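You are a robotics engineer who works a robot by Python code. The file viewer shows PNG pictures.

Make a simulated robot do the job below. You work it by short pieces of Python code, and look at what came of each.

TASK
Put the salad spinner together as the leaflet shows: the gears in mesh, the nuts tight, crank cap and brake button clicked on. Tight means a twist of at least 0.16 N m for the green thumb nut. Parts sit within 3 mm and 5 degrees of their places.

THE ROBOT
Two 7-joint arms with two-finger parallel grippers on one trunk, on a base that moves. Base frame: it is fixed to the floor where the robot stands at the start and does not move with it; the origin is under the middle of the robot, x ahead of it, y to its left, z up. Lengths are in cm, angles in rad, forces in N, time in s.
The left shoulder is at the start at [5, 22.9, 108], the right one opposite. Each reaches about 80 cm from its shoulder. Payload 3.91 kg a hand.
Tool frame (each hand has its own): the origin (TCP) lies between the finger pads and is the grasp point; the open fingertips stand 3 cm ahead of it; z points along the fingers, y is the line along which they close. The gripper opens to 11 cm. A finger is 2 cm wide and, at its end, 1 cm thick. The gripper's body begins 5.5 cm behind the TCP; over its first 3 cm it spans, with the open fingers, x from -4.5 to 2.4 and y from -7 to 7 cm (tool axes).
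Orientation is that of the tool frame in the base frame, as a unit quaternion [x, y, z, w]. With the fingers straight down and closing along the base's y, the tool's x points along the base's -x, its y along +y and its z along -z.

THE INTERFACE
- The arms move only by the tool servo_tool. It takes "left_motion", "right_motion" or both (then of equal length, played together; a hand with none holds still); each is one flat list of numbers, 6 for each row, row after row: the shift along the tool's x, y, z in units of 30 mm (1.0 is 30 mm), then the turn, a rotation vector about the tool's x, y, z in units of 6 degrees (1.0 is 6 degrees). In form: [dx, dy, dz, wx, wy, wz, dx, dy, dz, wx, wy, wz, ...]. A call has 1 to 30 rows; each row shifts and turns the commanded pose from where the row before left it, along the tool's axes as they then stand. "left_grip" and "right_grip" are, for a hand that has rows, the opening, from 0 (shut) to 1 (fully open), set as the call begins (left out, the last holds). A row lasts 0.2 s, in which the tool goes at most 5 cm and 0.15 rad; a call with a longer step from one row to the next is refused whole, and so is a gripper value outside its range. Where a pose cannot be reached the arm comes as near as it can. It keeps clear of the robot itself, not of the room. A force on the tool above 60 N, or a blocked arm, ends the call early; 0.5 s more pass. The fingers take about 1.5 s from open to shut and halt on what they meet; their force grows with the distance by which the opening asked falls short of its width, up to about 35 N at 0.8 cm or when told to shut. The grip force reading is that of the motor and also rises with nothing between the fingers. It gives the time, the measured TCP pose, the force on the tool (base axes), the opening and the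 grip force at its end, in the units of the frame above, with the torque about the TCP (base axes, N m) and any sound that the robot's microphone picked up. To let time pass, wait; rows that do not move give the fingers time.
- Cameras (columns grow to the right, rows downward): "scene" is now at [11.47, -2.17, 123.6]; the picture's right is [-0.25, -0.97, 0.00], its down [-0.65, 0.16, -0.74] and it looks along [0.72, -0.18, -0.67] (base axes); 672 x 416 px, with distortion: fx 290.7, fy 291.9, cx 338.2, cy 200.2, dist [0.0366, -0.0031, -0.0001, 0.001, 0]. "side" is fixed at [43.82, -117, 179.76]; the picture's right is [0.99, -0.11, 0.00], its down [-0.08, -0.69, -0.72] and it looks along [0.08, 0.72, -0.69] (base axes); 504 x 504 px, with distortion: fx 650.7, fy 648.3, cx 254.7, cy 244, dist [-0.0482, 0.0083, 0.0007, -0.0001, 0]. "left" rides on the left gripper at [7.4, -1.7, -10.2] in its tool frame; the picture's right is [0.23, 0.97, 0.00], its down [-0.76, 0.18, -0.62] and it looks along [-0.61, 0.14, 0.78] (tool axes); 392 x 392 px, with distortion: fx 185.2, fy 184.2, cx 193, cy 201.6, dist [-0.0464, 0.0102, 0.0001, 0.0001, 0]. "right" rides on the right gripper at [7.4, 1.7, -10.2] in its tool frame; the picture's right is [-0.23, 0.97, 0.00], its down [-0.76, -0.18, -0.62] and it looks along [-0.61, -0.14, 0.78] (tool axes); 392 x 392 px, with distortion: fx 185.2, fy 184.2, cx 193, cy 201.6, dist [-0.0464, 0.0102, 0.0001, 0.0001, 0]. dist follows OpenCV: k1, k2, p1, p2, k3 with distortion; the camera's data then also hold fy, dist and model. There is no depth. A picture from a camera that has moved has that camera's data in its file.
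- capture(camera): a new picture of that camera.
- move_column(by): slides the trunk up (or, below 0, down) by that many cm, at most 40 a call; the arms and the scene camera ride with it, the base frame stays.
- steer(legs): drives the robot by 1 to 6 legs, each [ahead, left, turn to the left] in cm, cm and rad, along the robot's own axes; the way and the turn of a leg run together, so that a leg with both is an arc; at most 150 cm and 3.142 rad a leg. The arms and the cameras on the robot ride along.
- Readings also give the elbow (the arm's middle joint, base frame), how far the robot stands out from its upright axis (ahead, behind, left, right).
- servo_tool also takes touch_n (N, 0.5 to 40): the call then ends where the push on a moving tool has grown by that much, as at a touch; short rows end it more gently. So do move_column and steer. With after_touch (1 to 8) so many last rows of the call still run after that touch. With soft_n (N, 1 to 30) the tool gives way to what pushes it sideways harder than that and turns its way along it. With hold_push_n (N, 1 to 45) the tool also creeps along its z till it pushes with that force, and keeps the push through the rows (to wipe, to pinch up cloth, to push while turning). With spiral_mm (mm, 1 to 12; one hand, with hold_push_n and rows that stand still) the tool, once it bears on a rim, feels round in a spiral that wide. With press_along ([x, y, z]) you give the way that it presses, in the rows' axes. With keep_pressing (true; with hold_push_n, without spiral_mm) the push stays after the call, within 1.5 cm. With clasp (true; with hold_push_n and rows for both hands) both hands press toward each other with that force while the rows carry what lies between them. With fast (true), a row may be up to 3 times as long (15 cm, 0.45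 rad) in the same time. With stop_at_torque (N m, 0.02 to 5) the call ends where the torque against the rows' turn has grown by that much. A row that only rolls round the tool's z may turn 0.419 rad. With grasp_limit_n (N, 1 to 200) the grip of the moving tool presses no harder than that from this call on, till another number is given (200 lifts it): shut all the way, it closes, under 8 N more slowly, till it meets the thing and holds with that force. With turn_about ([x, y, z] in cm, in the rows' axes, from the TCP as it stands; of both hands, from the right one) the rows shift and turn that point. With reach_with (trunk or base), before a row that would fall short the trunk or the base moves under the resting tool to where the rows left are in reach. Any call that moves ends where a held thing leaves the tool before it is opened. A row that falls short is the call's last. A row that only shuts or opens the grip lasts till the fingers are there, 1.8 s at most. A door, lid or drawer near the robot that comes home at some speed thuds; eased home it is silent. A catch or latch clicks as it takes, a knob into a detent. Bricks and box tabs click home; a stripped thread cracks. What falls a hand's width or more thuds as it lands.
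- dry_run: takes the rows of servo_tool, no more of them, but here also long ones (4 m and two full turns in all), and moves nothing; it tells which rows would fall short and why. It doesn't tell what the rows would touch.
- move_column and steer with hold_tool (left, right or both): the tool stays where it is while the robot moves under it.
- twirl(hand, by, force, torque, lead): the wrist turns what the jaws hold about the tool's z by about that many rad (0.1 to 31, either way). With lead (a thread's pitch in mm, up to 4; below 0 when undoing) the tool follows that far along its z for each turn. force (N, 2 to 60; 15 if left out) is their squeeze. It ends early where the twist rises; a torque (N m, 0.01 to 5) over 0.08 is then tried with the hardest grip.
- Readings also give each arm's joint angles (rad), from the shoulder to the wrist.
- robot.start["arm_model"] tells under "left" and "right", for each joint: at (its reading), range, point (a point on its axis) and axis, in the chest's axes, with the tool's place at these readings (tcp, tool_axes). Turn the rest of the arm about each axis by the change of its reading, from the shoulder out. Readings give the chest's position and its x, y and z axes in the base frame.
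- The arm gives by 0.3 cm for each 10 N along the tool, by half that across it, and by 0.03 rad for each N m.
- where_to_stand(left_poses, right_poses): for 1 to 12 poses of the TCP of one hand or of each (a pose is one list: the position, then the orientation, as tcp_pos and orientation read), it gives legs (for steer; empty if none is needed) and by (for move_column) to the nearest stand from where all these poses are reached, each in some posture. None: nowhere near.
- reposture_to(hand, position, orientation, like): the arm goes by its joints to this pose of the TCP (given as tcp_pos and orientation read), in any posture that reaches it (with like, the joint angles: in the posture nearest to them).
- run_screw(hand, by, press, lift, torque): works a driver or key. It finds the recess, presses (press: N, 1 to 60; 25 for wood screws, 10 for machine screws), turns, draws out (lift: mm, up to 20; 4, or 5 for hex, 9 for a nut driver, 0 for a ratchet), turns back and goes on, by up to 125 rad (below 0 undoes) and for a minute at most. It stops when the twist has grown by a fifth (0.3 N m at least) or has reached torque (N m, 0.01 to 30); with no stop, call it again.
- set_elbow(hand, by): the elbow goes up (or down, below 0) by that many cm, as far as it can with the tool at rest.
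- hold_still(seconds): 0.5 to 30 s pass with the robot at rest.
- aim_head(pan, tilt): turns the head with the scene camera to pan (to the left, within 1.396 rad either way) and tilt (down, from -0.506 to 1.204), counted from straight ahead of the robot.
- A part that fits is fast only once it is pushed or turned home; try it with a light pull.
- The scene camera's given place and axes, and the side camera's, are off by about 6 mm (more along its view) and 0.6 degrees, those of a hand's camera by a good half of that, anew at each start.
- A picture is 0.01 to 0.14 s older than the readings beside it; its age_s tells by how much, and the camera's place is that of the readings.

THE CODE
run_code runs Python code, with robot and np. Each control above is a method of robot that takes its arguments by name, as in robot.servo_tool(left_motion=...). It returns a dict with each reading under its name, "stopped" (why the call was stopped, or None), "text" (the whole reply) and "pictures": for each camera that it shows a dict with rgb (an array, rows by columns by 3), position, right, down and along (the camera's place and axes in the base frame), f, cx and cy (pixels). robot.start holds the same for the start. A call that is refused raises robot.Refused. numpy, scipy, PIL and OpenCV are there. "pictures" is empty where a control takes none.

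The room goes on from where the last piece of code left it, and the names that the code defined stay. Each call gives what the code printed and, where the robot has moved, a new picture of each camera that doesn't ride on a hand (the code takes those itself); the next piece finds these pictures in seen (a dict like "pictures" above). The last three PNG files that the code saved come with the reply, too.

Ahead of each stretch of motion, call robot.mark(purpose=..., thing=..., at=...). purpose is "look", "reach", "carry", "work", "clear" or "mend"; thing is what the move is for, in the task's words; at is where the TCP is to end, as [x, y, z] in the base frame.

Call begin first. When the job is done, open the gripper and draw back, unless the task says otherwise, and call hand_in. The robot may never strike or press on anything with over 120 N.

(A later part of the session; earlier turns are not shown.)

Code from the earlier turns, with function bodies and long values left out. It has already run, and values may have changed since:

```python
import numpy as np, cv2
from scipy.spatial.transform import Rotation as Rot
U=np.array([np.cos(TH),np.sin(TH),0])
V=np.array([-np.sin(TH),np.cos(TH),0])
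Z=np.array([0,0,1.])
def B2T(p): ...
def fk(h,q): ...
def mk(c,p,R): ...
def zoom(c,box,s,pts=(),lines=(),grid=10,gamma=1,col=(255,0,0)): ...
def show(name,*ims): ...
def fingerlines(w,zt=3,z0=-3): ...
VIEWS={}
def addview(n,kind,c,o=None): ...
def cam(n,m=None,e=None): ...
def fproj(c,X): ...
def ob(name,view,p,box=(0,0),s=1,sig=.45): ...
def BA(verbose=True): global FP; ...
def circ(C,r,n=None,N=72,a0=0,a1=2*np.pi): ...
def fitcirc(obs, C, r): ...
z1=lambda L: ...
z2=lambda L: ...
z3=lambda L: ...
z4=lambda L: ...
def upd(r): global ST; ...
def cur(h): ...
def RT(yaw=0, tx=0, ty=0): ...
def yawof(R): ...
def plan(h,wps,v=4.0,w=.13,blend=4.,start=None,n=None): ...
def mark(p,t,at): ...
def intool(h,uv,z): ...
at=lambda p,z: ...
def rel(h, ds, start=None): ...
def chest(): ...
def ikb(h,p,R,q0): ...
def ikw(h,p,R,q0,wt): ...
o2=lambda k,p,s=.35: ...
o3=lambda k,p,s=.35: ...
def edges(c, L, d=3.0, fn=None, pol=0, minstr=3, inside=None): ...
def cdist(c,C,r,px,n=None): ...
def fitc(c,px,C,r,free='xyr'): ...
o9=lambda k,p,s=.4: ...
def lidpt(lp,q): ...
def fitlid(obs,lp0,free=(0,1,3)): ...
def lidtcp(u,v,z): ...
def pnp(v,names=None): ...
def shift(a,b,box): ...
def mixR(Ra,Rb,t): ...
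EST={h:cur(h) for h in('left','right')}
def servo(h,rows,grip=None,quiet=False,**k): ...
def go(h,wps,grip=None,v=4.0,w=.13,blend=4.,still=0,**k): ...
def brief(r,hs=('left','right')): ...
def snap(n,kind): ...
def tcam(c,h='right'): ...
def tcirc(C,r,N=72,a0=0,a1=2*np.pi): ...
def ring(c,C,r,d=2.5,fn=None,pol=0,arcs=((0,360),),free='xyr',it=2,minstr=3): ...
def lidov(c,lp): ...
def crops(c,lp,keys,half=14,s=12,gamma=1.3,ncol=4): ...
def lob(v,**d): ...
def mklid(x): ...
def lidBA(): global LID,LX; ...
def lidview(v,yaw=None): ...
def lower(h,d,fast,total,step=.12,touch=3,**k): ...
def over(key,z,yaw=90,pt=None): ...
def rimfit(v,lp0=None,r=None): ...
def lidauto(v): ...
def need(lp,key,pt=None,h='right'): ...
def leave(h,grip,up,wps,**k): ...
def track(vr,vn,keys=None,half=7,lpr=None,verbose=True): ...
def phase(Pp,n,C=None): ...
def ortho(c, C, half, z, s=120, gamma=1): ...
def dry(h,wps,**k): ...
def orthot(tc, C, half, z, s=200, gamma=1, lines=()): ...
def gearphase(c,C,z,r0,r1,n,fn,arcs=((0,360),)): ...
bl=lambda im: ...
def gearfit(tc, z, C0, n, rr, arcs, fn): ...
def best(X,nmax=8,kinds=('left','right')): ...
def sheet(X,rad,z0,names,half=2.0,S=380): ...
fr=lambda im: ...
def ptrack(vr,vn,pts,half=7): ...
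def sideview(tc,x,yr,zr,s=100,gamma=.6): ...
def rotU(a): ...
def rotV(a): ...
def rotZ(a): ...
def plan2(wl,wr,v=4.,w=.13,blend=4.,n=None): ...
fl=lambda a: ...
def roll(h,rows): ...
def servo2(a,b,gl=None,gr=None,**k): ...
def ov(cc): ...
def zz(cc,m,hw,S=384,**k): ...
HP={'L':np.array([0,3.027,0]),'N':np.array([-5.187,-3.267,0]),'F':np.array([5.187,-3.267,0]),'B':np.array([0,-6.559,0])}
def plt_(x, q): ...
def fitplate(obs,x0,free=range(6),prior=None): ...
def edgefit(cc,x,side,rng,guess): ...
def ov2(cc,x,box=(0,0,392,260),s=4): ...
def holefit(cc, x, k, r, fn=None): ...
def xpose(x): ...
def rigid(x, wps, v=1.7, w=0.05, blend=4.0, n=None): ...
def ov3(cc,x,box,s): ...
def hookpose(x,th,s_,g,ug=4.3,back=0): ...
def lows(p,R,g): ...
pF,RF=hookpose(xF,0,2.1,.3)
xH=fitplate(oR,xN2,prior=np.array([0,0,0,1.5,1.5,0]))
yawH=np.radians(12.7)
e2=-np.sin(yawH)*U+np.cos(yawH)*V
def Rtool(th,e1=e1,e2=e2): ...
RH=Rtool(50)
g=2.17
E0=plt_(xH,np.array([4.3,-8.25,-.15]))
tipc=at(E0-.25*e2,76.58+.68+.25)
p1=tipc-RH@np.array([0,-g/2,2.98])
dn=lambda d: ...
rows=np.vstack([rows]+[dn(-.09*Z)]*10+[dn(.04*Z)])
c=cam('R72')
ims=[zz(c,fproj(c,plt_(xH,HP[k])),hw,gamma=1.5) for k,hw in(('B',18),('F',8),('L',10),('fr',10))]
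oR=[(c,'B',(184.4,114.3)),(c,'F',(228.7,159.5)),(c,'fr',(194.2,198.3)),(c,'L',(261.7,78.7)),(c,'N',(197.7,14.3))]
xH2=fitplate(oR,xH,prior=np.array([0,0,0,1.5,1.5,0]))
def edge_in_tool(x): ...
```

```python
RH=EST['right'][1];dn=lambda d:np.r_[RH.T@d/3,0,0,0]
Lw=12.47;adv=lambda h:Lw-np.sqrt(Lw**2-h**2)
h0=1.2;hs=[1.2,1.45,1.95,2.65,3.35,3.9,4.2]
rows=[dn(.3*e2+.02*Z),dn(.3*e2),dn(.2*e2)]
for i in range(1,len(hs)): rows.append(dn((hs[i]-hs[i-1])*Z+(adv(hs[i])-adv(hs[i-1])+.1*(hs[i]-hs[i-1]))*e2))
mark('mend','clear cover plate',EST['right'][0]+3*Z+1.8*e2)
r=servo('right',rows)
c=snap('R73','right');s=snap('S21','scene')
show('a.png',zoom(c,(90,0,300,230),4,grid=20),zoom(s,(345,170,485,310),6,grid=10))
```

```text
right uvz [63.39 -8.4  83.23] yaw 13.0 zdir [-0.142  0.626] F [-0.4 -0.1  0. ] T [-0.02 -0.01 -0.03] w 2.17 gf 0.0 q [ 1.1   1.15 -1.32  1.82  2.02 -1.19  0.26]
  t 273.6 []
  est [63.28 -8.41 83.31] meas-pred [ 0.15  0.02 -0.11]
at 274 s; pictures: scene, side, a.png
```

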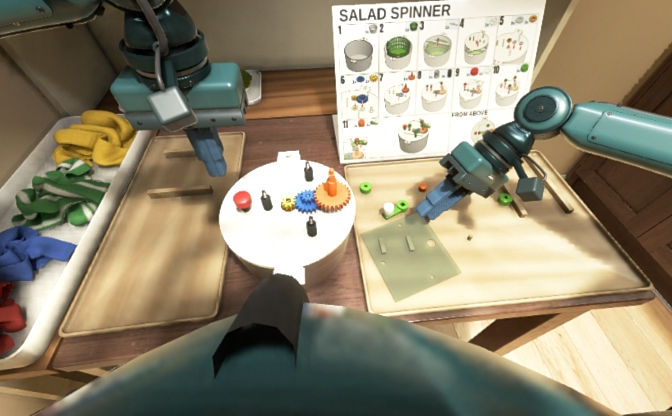

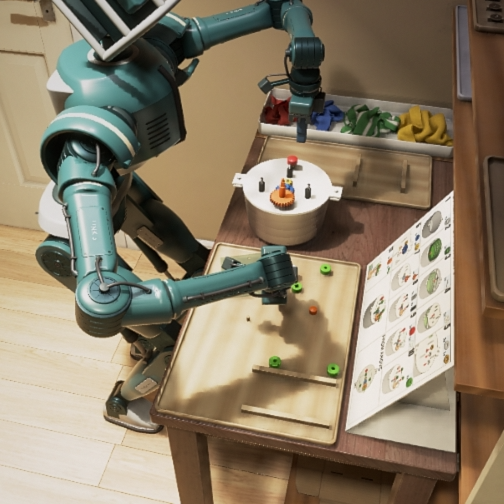

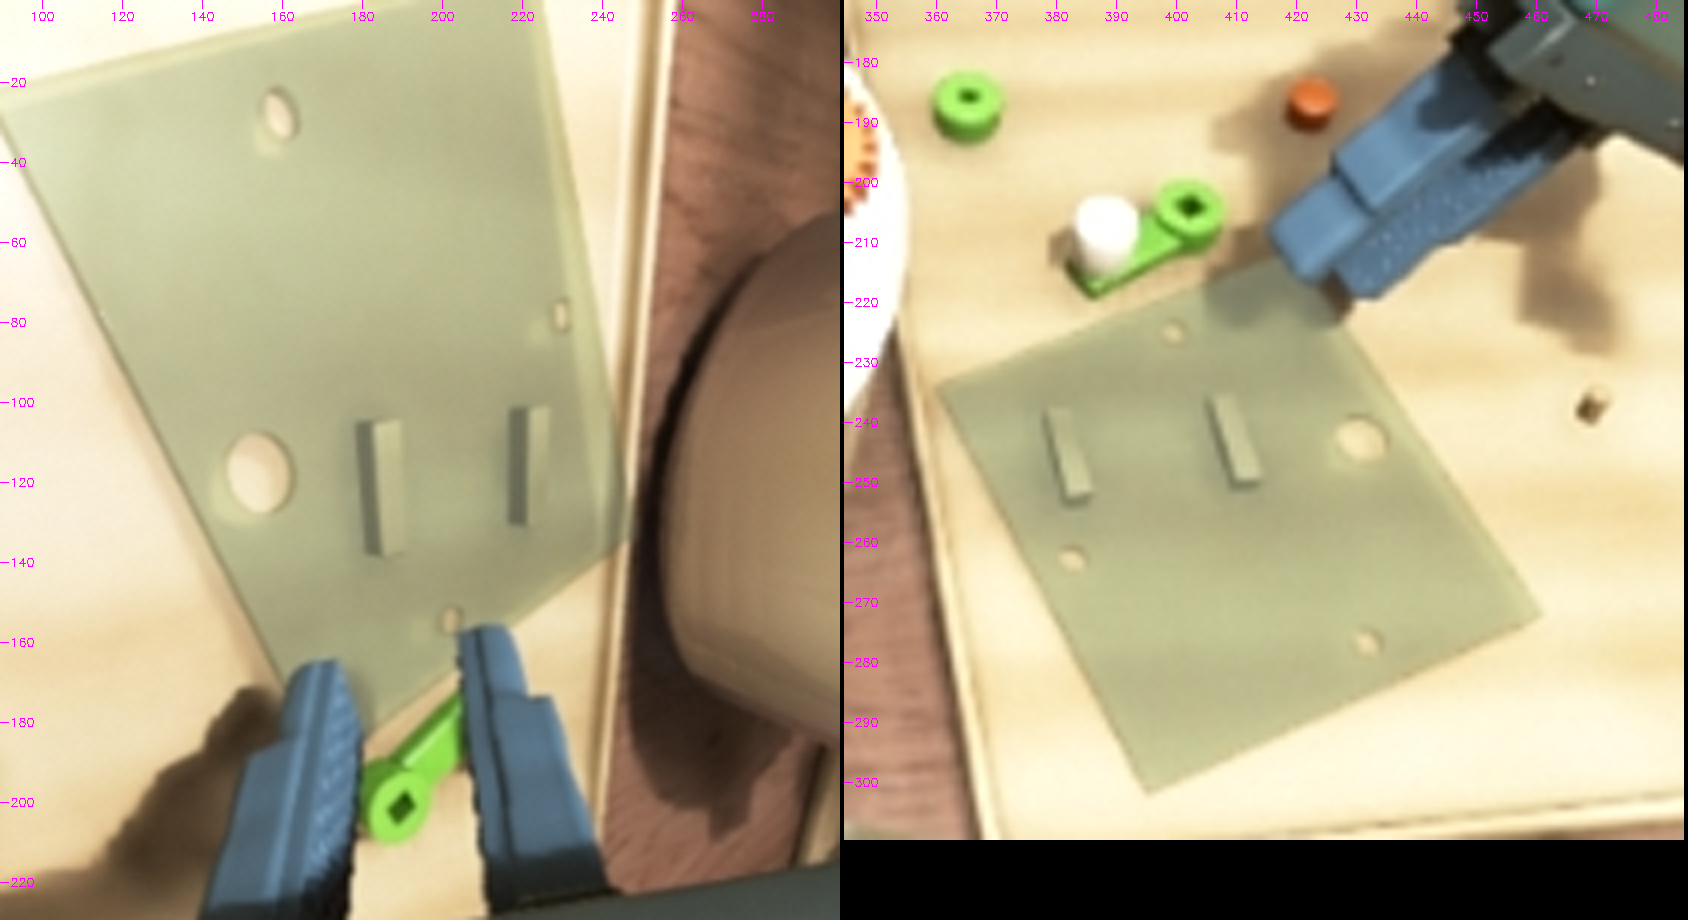

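```python
oR=[(c,'B',(153.8,117.5)),(c,'F',(202.3,154.3)),(c,'L',(229.8,78.2)),(c,'N',(159.5,27.8)),(c,'fl',(246.8,134.3))]
xH3=fitplate(oR,xH2,prior=np.array([0,0,0,1.5,1.5,0]))
for k in('nr','fr','fl','nl'): print(k,B2T(plt_(xH3,HP[k])).round(2))
oS=[(s,'L',(382.7,262.7)),(s,'F',(399.5,225.0)),(s,'N',(432.0,276.8)),(s,'B',(431.0,242.7)),(s,'fl',(359.5,233.7)),(s,'nr',(461.3,272.3)),(s,'nl',(395.3,302.3))]
xS=fitplate(oS,xH3,prior=np.array([0,0,3,1.5,1.5,0]))
show('a.png',ov2(c,xH3,(80,0,300,230),4.5),ortho(c,(60,2),6,76.58,s=60))
show('b.png',ortho(cam('R57'),(57,3),8,76.58,s=48),ortho(cam('R57'),(57,3),8,77.2,s=48))
```

```text
plate [57.05 -1.08 77.43 -0.57 -5.93 15.79] res [ 0.2 -0.5 -0.4  0.3  0.1  0.6 -0.3  0.2  0.7 -0.6 -0.   0.  -0.  -0.4  0.4  0. ]
nr [ 53.18 -10.75  76.99]
fr [65.39 -7.28 78.27]
fl [62.01  4.72 77.98]
nl [49.8   1.25 76.69]
plate [56.98 -1.07 77.54 -0.54 -5.99 16.73] res [-0.1  0.3  0.2  0.1 -0.3  0.  -0.1  0.1  0.3  0.2  0.1 -0.3 -0.  -0.3 -0.   0.   0.3  0.  -0.1  0. ]
at 274 s; pictures: a.png, b.png
```

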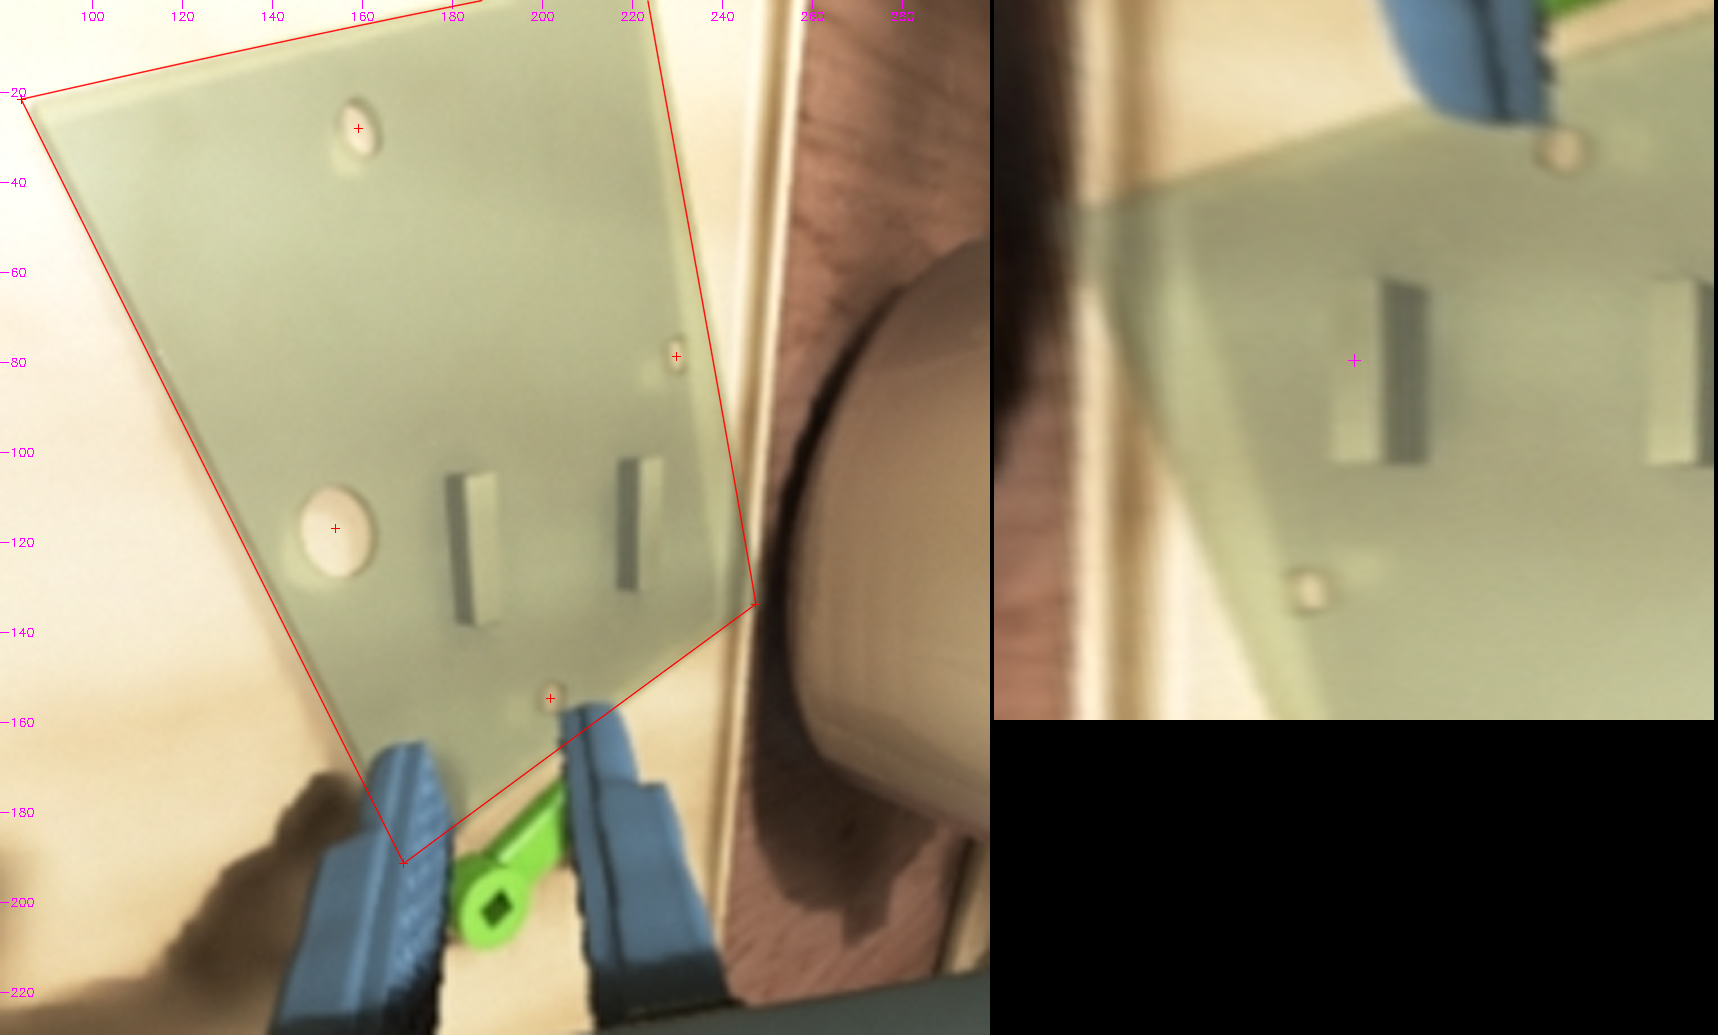

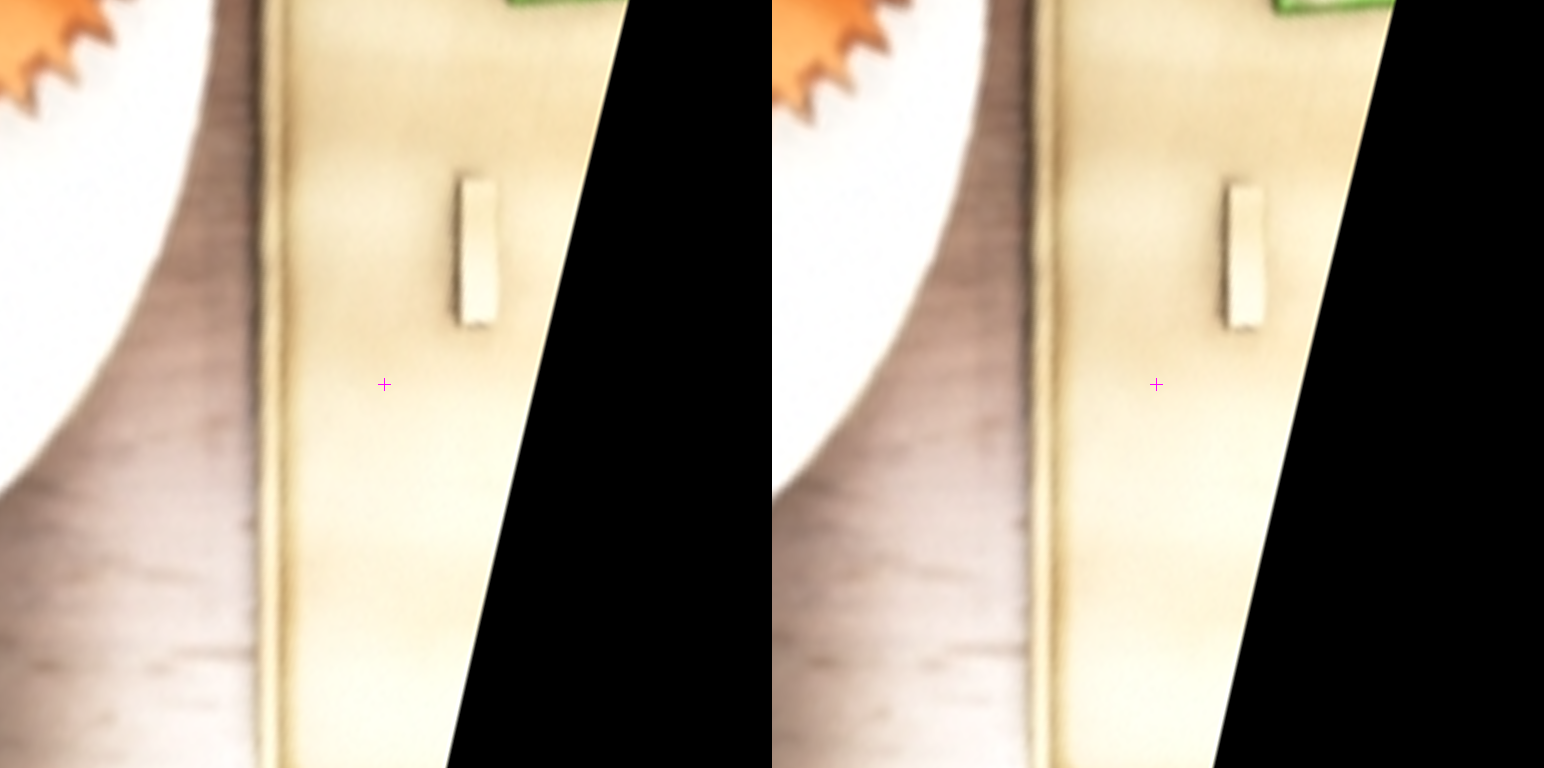

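```python
yawH=np.radians(16.0);e1=np.cos(yawH)*U+np.sin(yawH)*V;e2=-np.sin(yawH)*U+np.cos(yawH)*V
RS=Rtool(12,e1,e2);g=11.0;UG=5.4
E0=plt_(xH3,np.array([UG,-8.25,-.15]));print('edge',B2T(E0))
tipc=at(E0-1.0*e2,76.62+1.0+.9)
pS=tipc-RS@np.array([0,-g/2,2.98]);print(B2T(pS),lows(pS,RS,g))
p0,R0=EST['right']
wr=[(p0-2.5*e2+2.6*Z,mixR(R0,RS,.3)),(pS+1.0*Z-.5*e2,mixR(R0,RS,.9)),(pS,RS)]
rows=plan('right',wr,v=1.6,w=.1,blend=2,start=EST['right']);print(len(rows))
p,R=EST['right']
for i,w in enumerate(rows):
    p=p+R@w[:3]*3;R=R@Rot.from_rotvec(np.radians(6)*w[3:]).as_matrix();print(i,B2T(p).round(1),lows(p,R,min(11,2.2+1.5*(i+1)))['tip'],lows(p,R,11)['body'])
print(robot.dry_run(right_motion=fl(rows))['text'])
tr=tcam(cam('R2'))
show('a.png',sideview(tr,1.0,(-8,-4.5),(-6,3.6),s=80),sideview(tr,1.0,(4.5,8),(-6,3.6),s=80))
```

```text
edge [64.468 -7.546 78.026]
[ 65.232 -10.21   84.519] {'tip': [65.77, -8.44, 77.49], 'step': [66.55, -11.17, 77.53], 'body': [71.44, -15.54, 78.82], 'cam': [57.93, -22.48, 86.6]}
9
0 [63.4 -8.9 83.8] [62.48, -9.25, 79.65] [63.1, -18.07, 83.19]
1 [63.7 -9.8 84.8] [62.79, -10.38, 80.12] [63.41, -18.94, 83.51]
2 [ 64.1 -10.5  85.5] [65.13, -10.66, 80.25] [70.51, -17.84, 83.47]
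3 [ 64.3 -10.7  85.7] [65.36, -10.79, 79.77] [70.76, -17.77, 82.88]
4 [ 64.6 -10.8  85.7] [65.6, -10.69, 79.12] [71.01, -17.52, 82.17]
5 [ 64.9 -10.7  85.6] [65.8, -10.34, 78.44] [71.26, -17.12, 81.39]
6 [ 65.1 -10.7  85.5] [65.84, -9.68, 78.36] [71.41, -16.64, 80.6]
7 [ 65.3 -10.5  85. ] [65.9, -8.91, 77.95] [71.54, -15.98, 79.54]
8 [ 65.2 -10.2  84.5] [65.77, -8.44, 77.49] [71.44, -15.54, 78.82]
every row is in reach
at 274 s; pictures: scene, side, a.png
```

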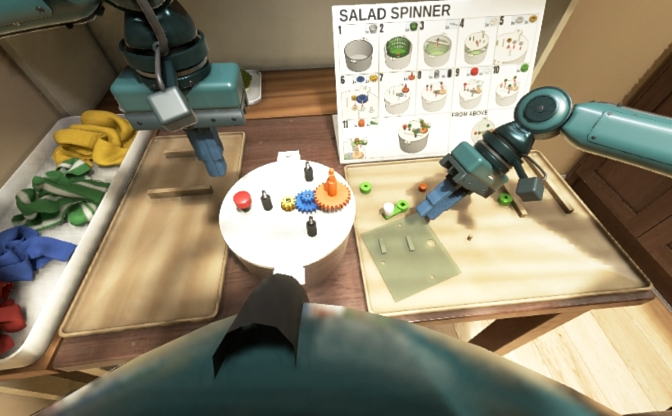

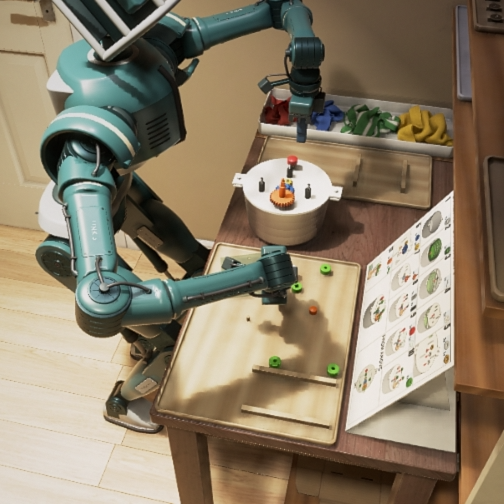

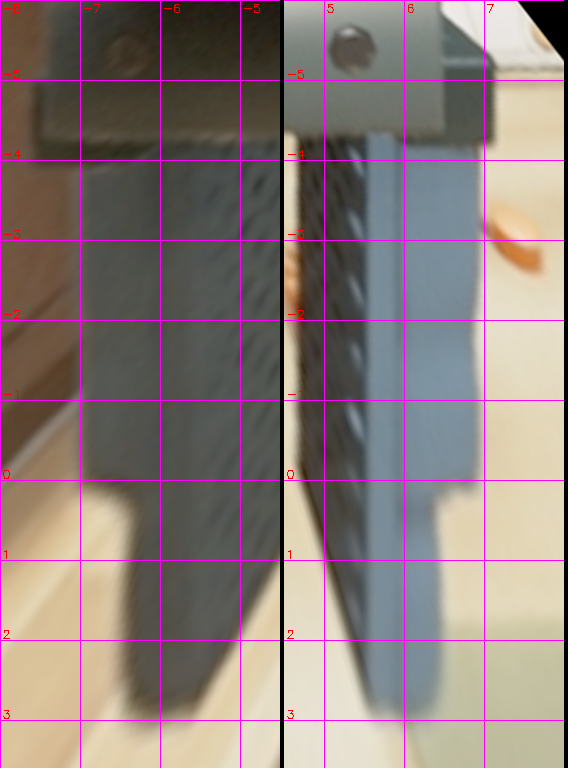

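```python
RS=Rtool(11,e1,e2)
tipc=at(E0-1.0*e2,76.62+1.0+.7);pS=tipc-RS@np.array([0,-g/2,2.98])
q0=np.array(r['right_joint angles']);cp,cR_=chest()
for nm,(pp,RR_) in(('spatula',(pS,RS)),('lid',(pF,RF))):
    q=ikw('right',pp,RR_,q0,[.3]*7);print(nm,q.round(2),'elbow',B2T(cp+cR_@fk('right',q)[2]).round(1))
wr=[(p0-2.5*e2+2.6*Z,mixR(R0,RS,.3)),(pS+1.0*Z-.5*e2,mixR(R0,RS,.9)),(pS,RS)]
mark('mend','clear cover plate',pS)
r=go('right',wr,v=1.6,w=.1,blend=2,grip=11,still=1)
print('elbow',B2T(np.array(r['right_elbow'])))
c=snap('R74','right');s=snap('S22','scene')
show('a.png',ov2(c,xH3,(40,0,392,260),4))
```

```text
spatula [ 0.82  1.   -1.1   1.34  2.62 -1.51 -0.26] elbow [ 42.3 -34.7  96.5]
lid [ 0.65  0.82 -0.93  1.77  2.56 -0.82  0.  ] elbow [ 42.9 -31.2  91.4]
right uvz [ 65.33 -10.2   84.36] yaw 15.9 zdir [-0.269  0.943] F [ 0.4 -1.3 -0.8] T [ 0.02 -0.    0.  ] w 11.0 gf 0.0 q [ 0.86  1.01 -1.16  1.33  2.65 -1.5  -0.27]
  t 275.7 []
  est [ 65.28 -10.28  84.31] meas-pred [0.06 0.11 0.07]
elbow [ 42.314 -34.819  97.1  ]
at 276 s; pictures: scene, side, a.png
```

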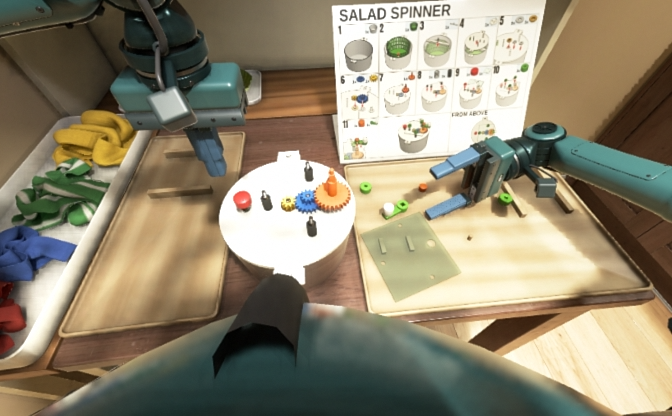

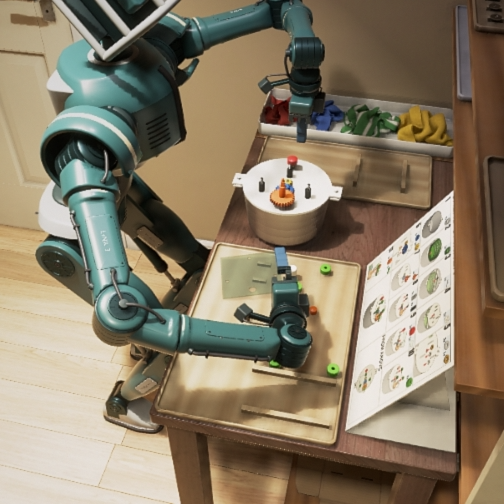

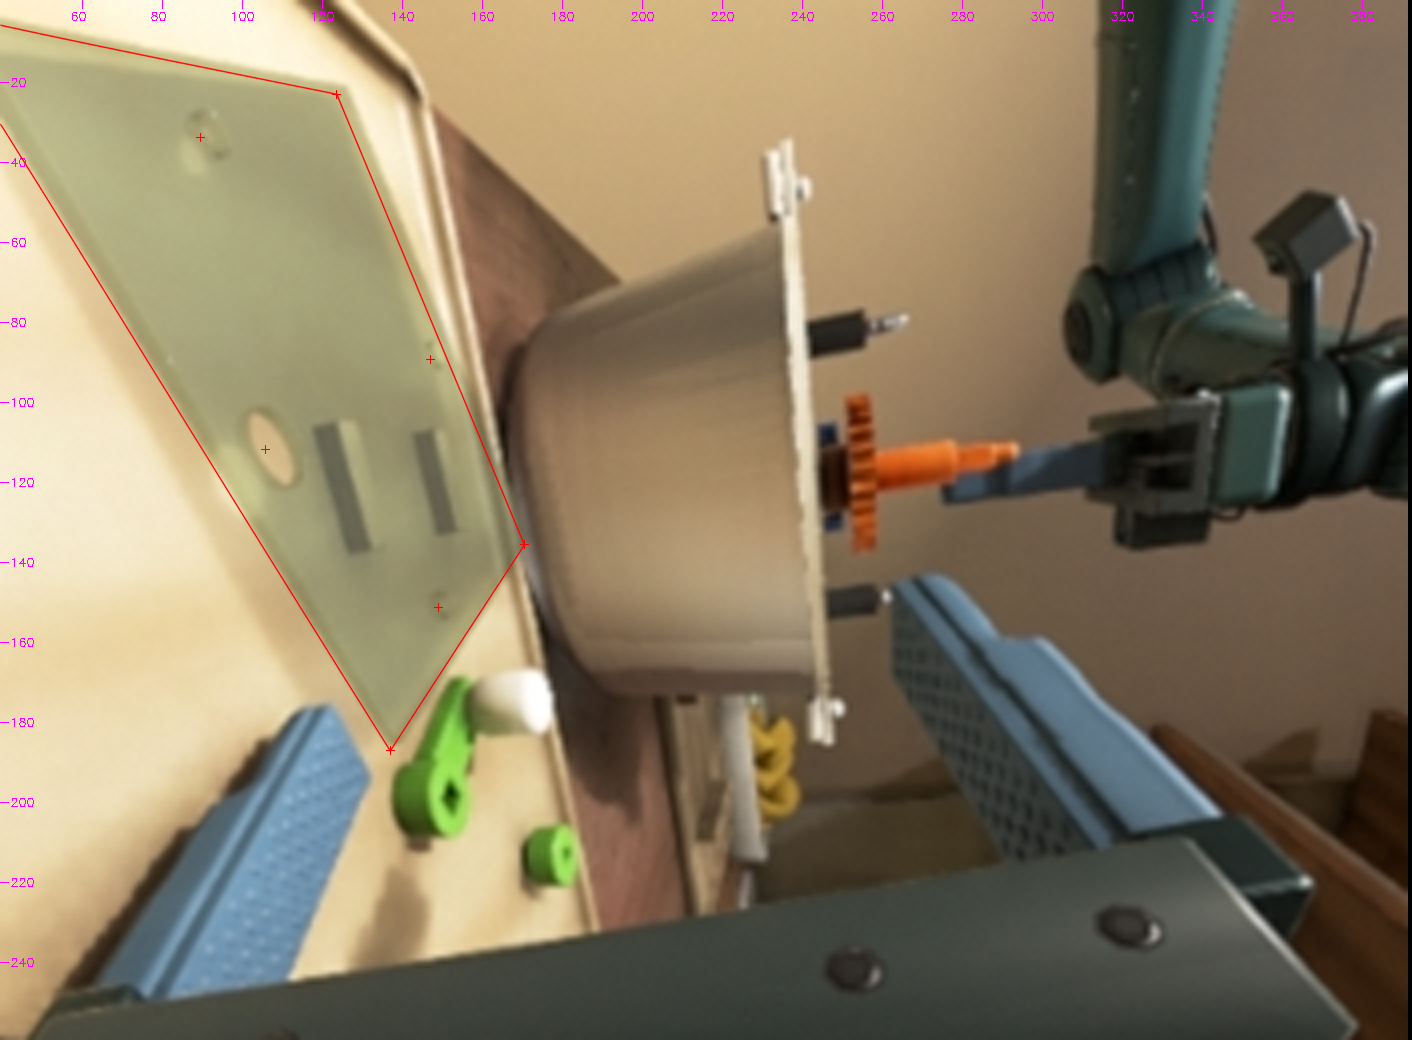

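```python
RS=EST['right'][1];dn=lambda d:np.r_[RS.T@d/3,0,0,0]
rows=[dn(-.22*Z+.2*e2),dn(-.18*Z+.2*e2)]+[dn(-.08*Z)]*9+[dn(.03*Z)]
r=servo('right',rows,touch_n=2.5,after_touch=1);EST['right']=cur('right');print(lows(*EST['right'],g))
c=snap('R75','right')
show('a.png',ov2(c,xH3,(70,80,200,230),7),zoom(c,(70,80,200,230),7,grid=10,gamma=1.4))
```

```text
right uvz [65.27 -9.84 83.72] yaw 15.9 zdir [-0.269  0.943] F [0.6 0.5 0.8] T [ 0.05 -0.   -0.01] w 10.99 gf 0.0 q [ 0.81  0.99 -1.1   1.33  2.61 -1.5  -0.26]
  t 278.3 ['a touch in row 9; it went on from row 12']
  est [65.27 -9.84 83.72] meas-pred [0.1  0.05 0.5 ]
{'tip': [65.76, -7.99, 76.71], 'step': [66.54, -10.72, 76.72], 'body': [71.44, -15.12, 77.92], 'cam': [57.96, -22.12, 85.71]}
at 278 s; pictures: scene, side, a.png
```

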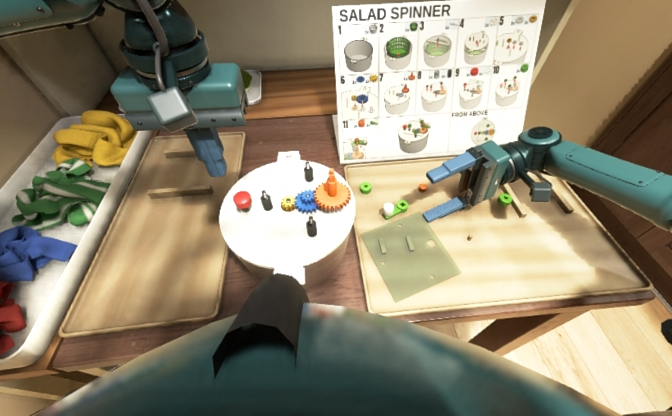

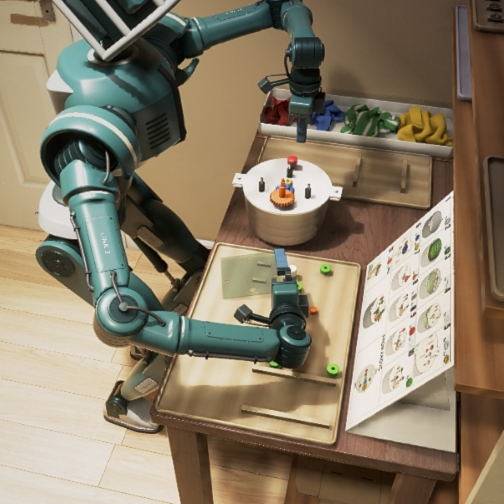

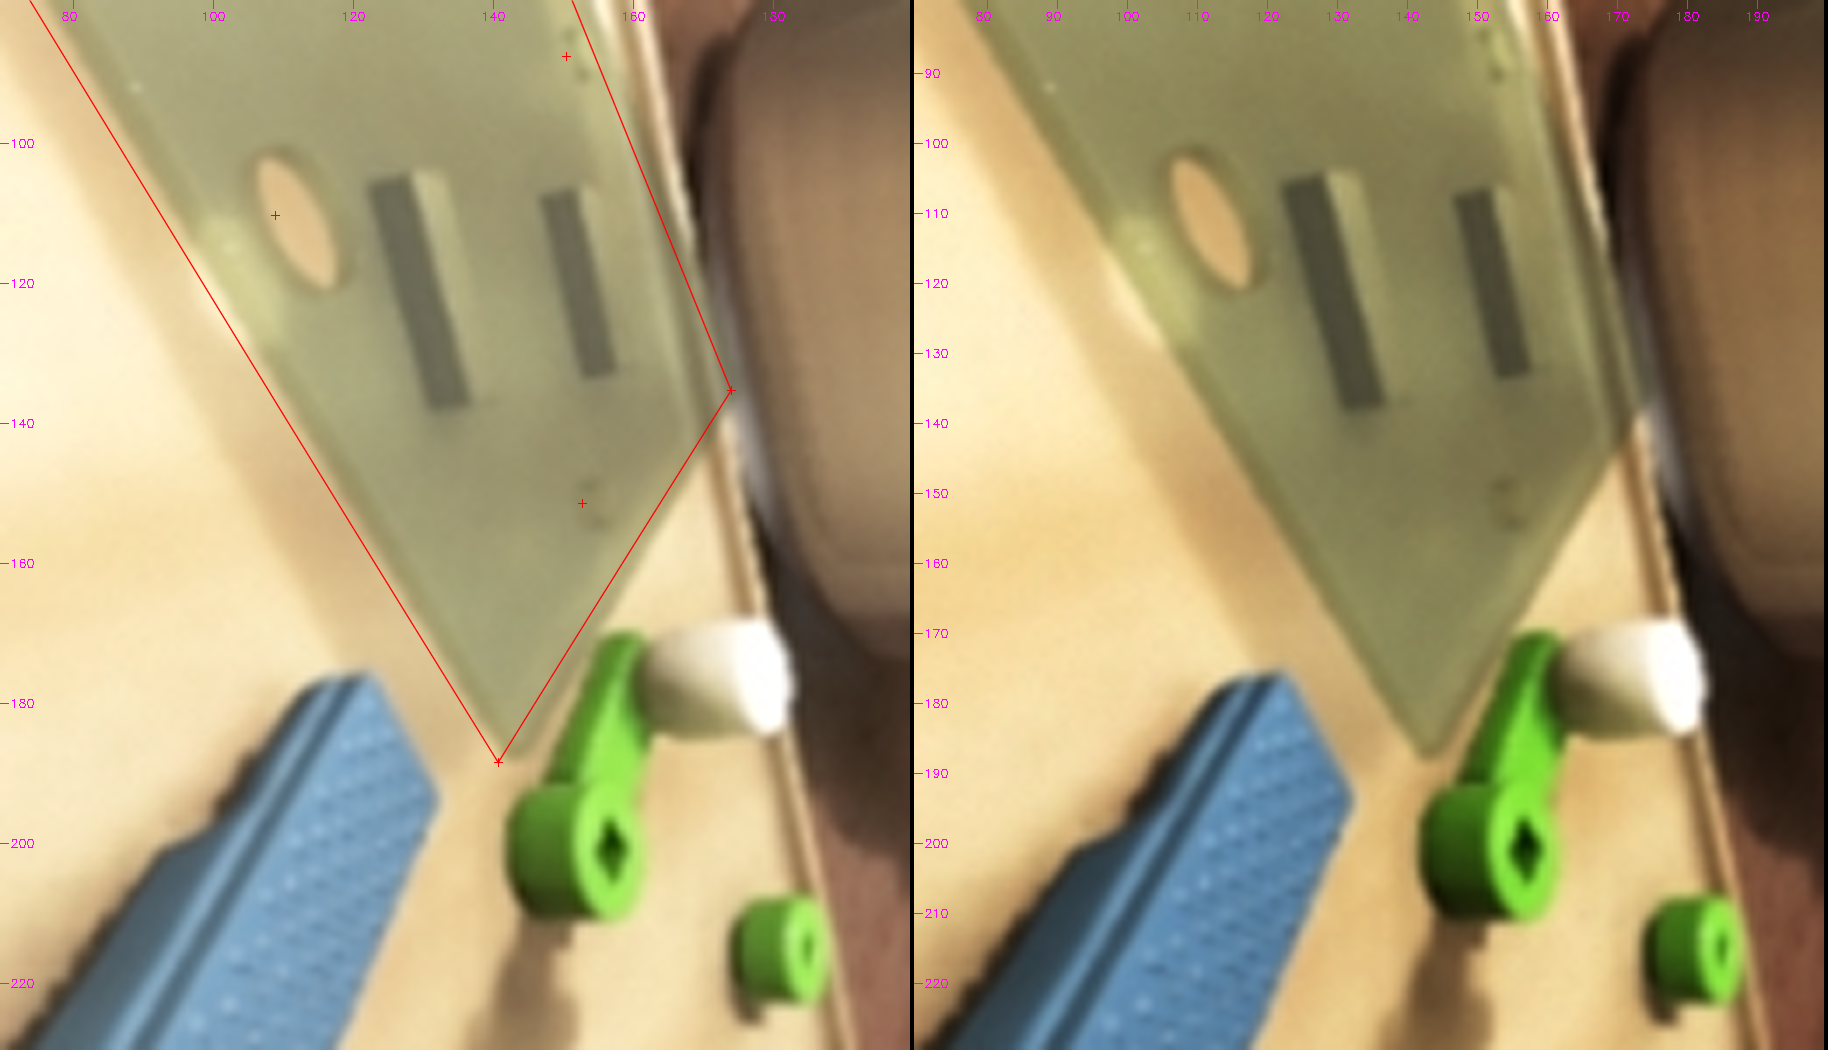

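```python
oR=[(c,'B',(112.0,111.3)),(c,'F',(154.3,151.5)),(c,'fr',(143.0,188.5)),(c,'L',(152.0,87.3)),(c,'fl',(174.8,135.5))]
xH4=fitplate(oR,xH3,prior=np.array([0,0,0,2,2,1]))
def edge_in_tool(x,g):
    p,R=EST['right']
    for ug in(4.4,5.4,6.38):
        q=R.T@(plt_(x,np.array([ug,-8.25,-.15]))-p);d=R.T@e2;ad=(q[1]+g/2)/d[1]
        print(ug,'tool',q.round(2),'advance to touch %.2f'%ad,'s %.2f'%(2.98-(q[2]-ad*d[2])))
    P,Q=xpose(x);n=R.T@Q[:,2];print('plate normal in tool',n.round(3),'rel angle %.1f'%np.degrees(np.arctan2(-n[2],n[1])),'e1 in tool',(R.T@Q[:,0]).round(3))
edge_in_tool(xH4,11)
```

```text
plate [57.1  -0.94 77.55 -0.63 -5.83 16.1 ] res [-0.3 -0.1  0.2  0.   0.  -0.1 -0.   0.5  0.2 -0.3  0.   0.   0.  -0.1  0.2  0.3]
4.4 tool [ 0.99 -5.06  3.63] advance to touch 2.22 s 1.53
5.4 tool [-0.   -4.96  3.61] advance to touch 2.74 s 2.05
6.38 tool [-0.98 -4.87  3.6 ] advance to touch 3.24 s 2.56
plate normal in tool [ 0.102  0.98  -0.17 ] rel angle 9.9 e1 in tool [-0.995  0.1   -0.015]
at 278 s; pictures: none, as the robot has not moved
```

```python
p0,R0=EST['right'];kp=np.array([0,-5.5,1.2]);K0=p0+R0@kp
def pose_at(K,dth,kp=kp):
    R=Rot.from_rotvec(-np.radians(dth)*e1).as_matrix()@R0;return K-R@kp,R
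print(B2T(pose_at(K0,5)[1][:,2]),B2T(R0[:,2]))
way=[(K0+.5*e2,0),(K0+1.3*e2,0),(K0+2.1*e2,0),(K0+2.65*e2+.03*Z,0),(K0+2.8*e2+.3*Z,.6),(K0+2.95*e2+.85*Z,2),(K0+3.15*e2+1.5*Z,3.6),(K0+3.3*e2+2.0*Z,5)]
def rows_from(ps,start):
    p,R=start;out=[]
    for q,Q in ps: out.append(np.r_[R.T@(q-p)/3,Rot.from_matrix(R.T@Q).as_rotvec()/np.radians(6)]);p,R=q,Q
    return np.array(out)
ps=[pose_at(*w) for w in way]
mark('mend','clear cover plate',ps[-1][0])
r=servo('right',rows_from(ps,EST['right']))
c=snap('R76','right');s=snap('S23','scene')
show('a.png',zoom(c,(40,0,220,240),4,grid=20),zoom(s,(345,170,485,310),6,grid=10))
```

```text
[-0.264  0.923 -0.28 ] [-0.269  0.943 -0.196]
right uvz [64.13 -6.19 85.66] yaw 16.0 zdir [-0.265  0.923] F [-0.6 -0.7 -0.3] T [0.03 0.01 0.02] w 11.0 gf 0.1 q [ 0.83  1.02 -1.1   1.53  2.53 -1.35 -0.13]
  t 280.4 []
  est [64.19 -6.2  85.69] meas-pred [-0.1   0.   -0.05]
at 280 s; pictures: scene, side, a.png
```

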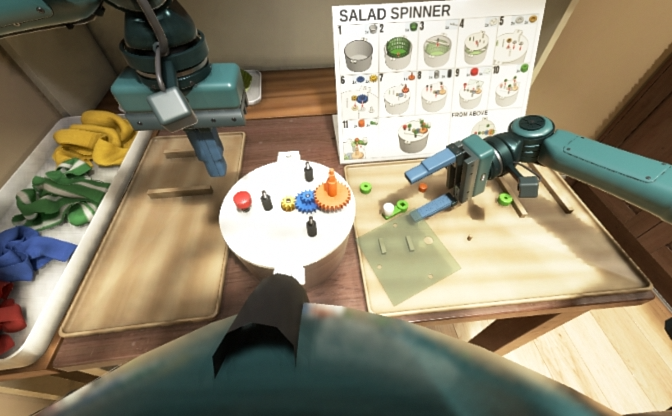

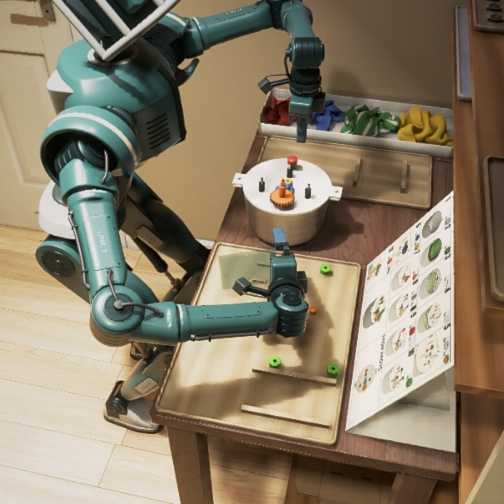

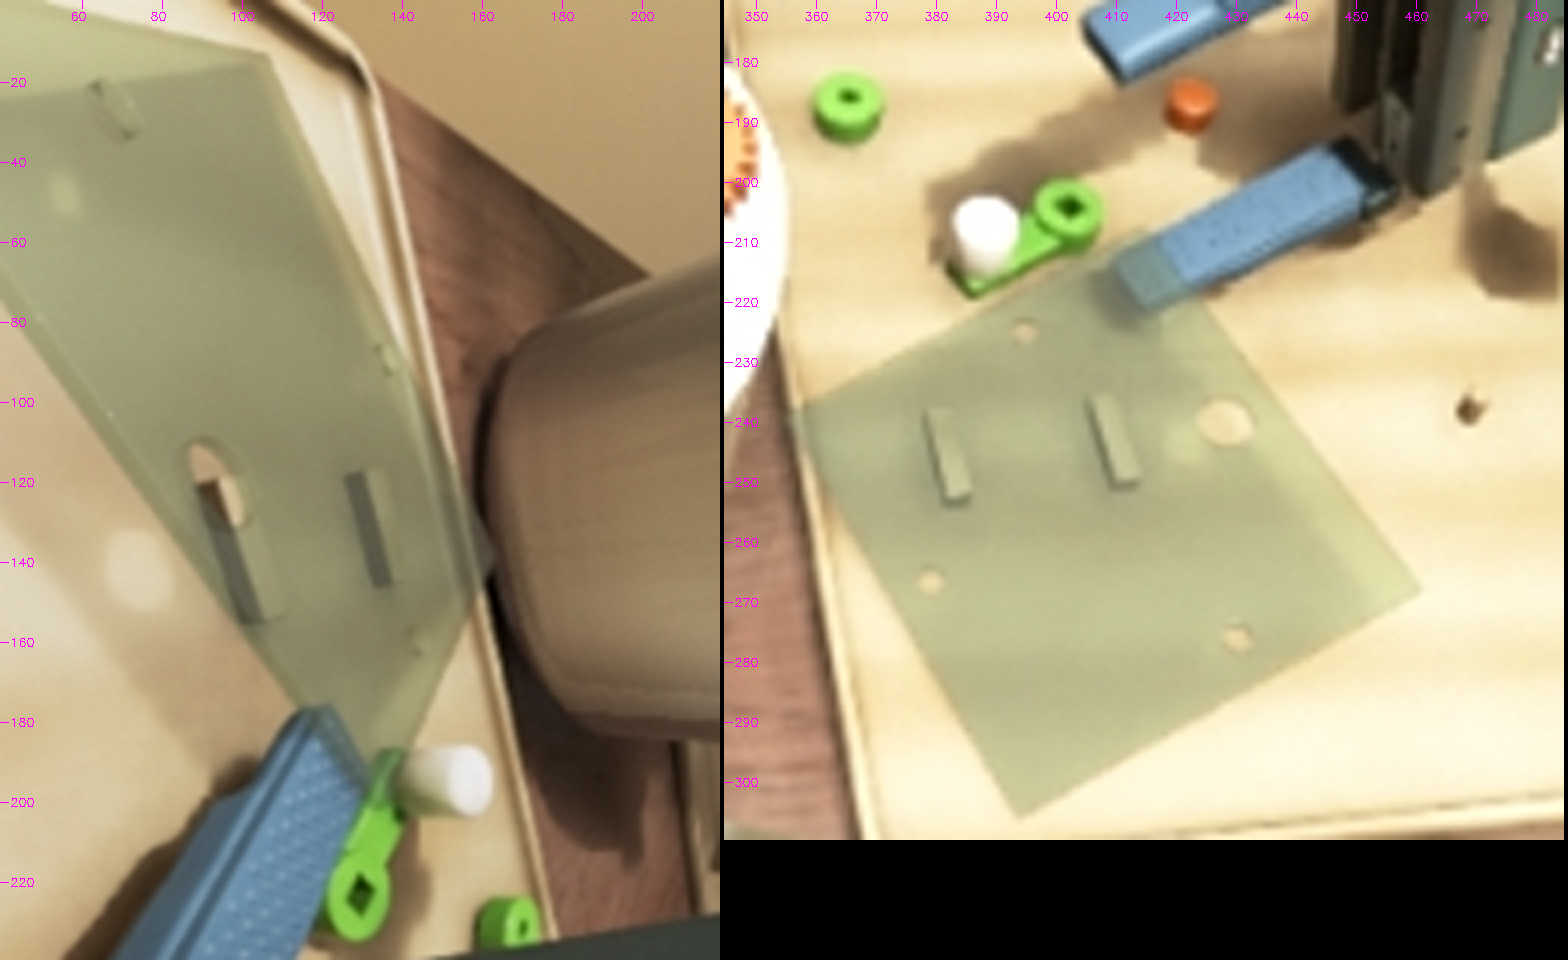

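```python
oR=[(c,'B',(93.7,120.5)),(c,'F',(143.3,159.7)),(c,'L',(135.5,88.8)),(c,'fl',(163.3,139.0)),(c,'N',(67.5,26.7)),(c,'nl',(106.3,12.5))]
xH5=fitplate(oR,xH4)
for k in('nr','fr','fl','nl'): print(k,B2T(plt_(xH5,HP[k])).round(2))
oS=[(s,'L',(379.0,266.5)),(s,'F',(394.7,224.7)),(s,'N',(430.2,275.8)),(s,'B',(428.0,240.2)),(s,'nr',(461.0,268.0)),(s,'nl',(393.7,306.3)),(s,'fl',(355.0,238.5))]
xS=fitplate(oS,xH5,prior=np.array([0,0,1,.3,.3,0]))
xB=fitplate(oS+oR,xH5)
edge_in_tool(xH5,11)
show('a.png',ov2(c,xH5,(40,0,220,240),4),zoom(c,(95,150,165,220),13,grid=10,gamma=1.2))
```

```text
plate [56.51 -0.2  78.26 -9.8  -6.09 19.01] res [-0.1  0.1 -0.2  0.1  0.8  0.2 -0.2 -0.5  0.1 -0.2 -0.4  0.2]
nr [ 53.1 -10.   79.3]
fr [65.1  -5.76 80.26]
fl [61.18  5.85 77.96]
nl [49.18  1.61 77.  ]
plate [56.46 -0.26 78.12 -9.44 -6.84 19.35] res [ 0.1  0.   0.1  0.1 -0.1  0.3  0.  -0.1  0.2 -0.  -0.  -0.4 -0.3  0.1 -0.  -0.  -0.1  0.1 -0.2  0. ]
plate [56.49 -0.19 78.24 -9.79 -6.1  19.03] res [-0.3 -0.4 -0.1 -0.2 -0.4 -0.1 -0.2 -0.5  0.2 -0.5 -0.6 -0.9 -0.6 -0.2 -0.3 -0.1 -0.3 -0.1  0.6  0.1 -0.3 -0.6 -0.1 -0.4 -0.6  0. ]
4.4 tool [ 0.95 -5.5   1.62] advance to touch 0.00 s 1.36
5.4 tool [-0.04 -5.41  1.66] advance to touch 0.34 s 1.65
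6.38 tool [-1.02 -5.31  1.7 ] advance to touch 0.66 s 1.92
plate normal in tool [ 0.089  0.991 -0.101] rel angle 5.8 e1 in tool [-0.995  0.093  0.038]
at 280 s; pictures: a.png
```

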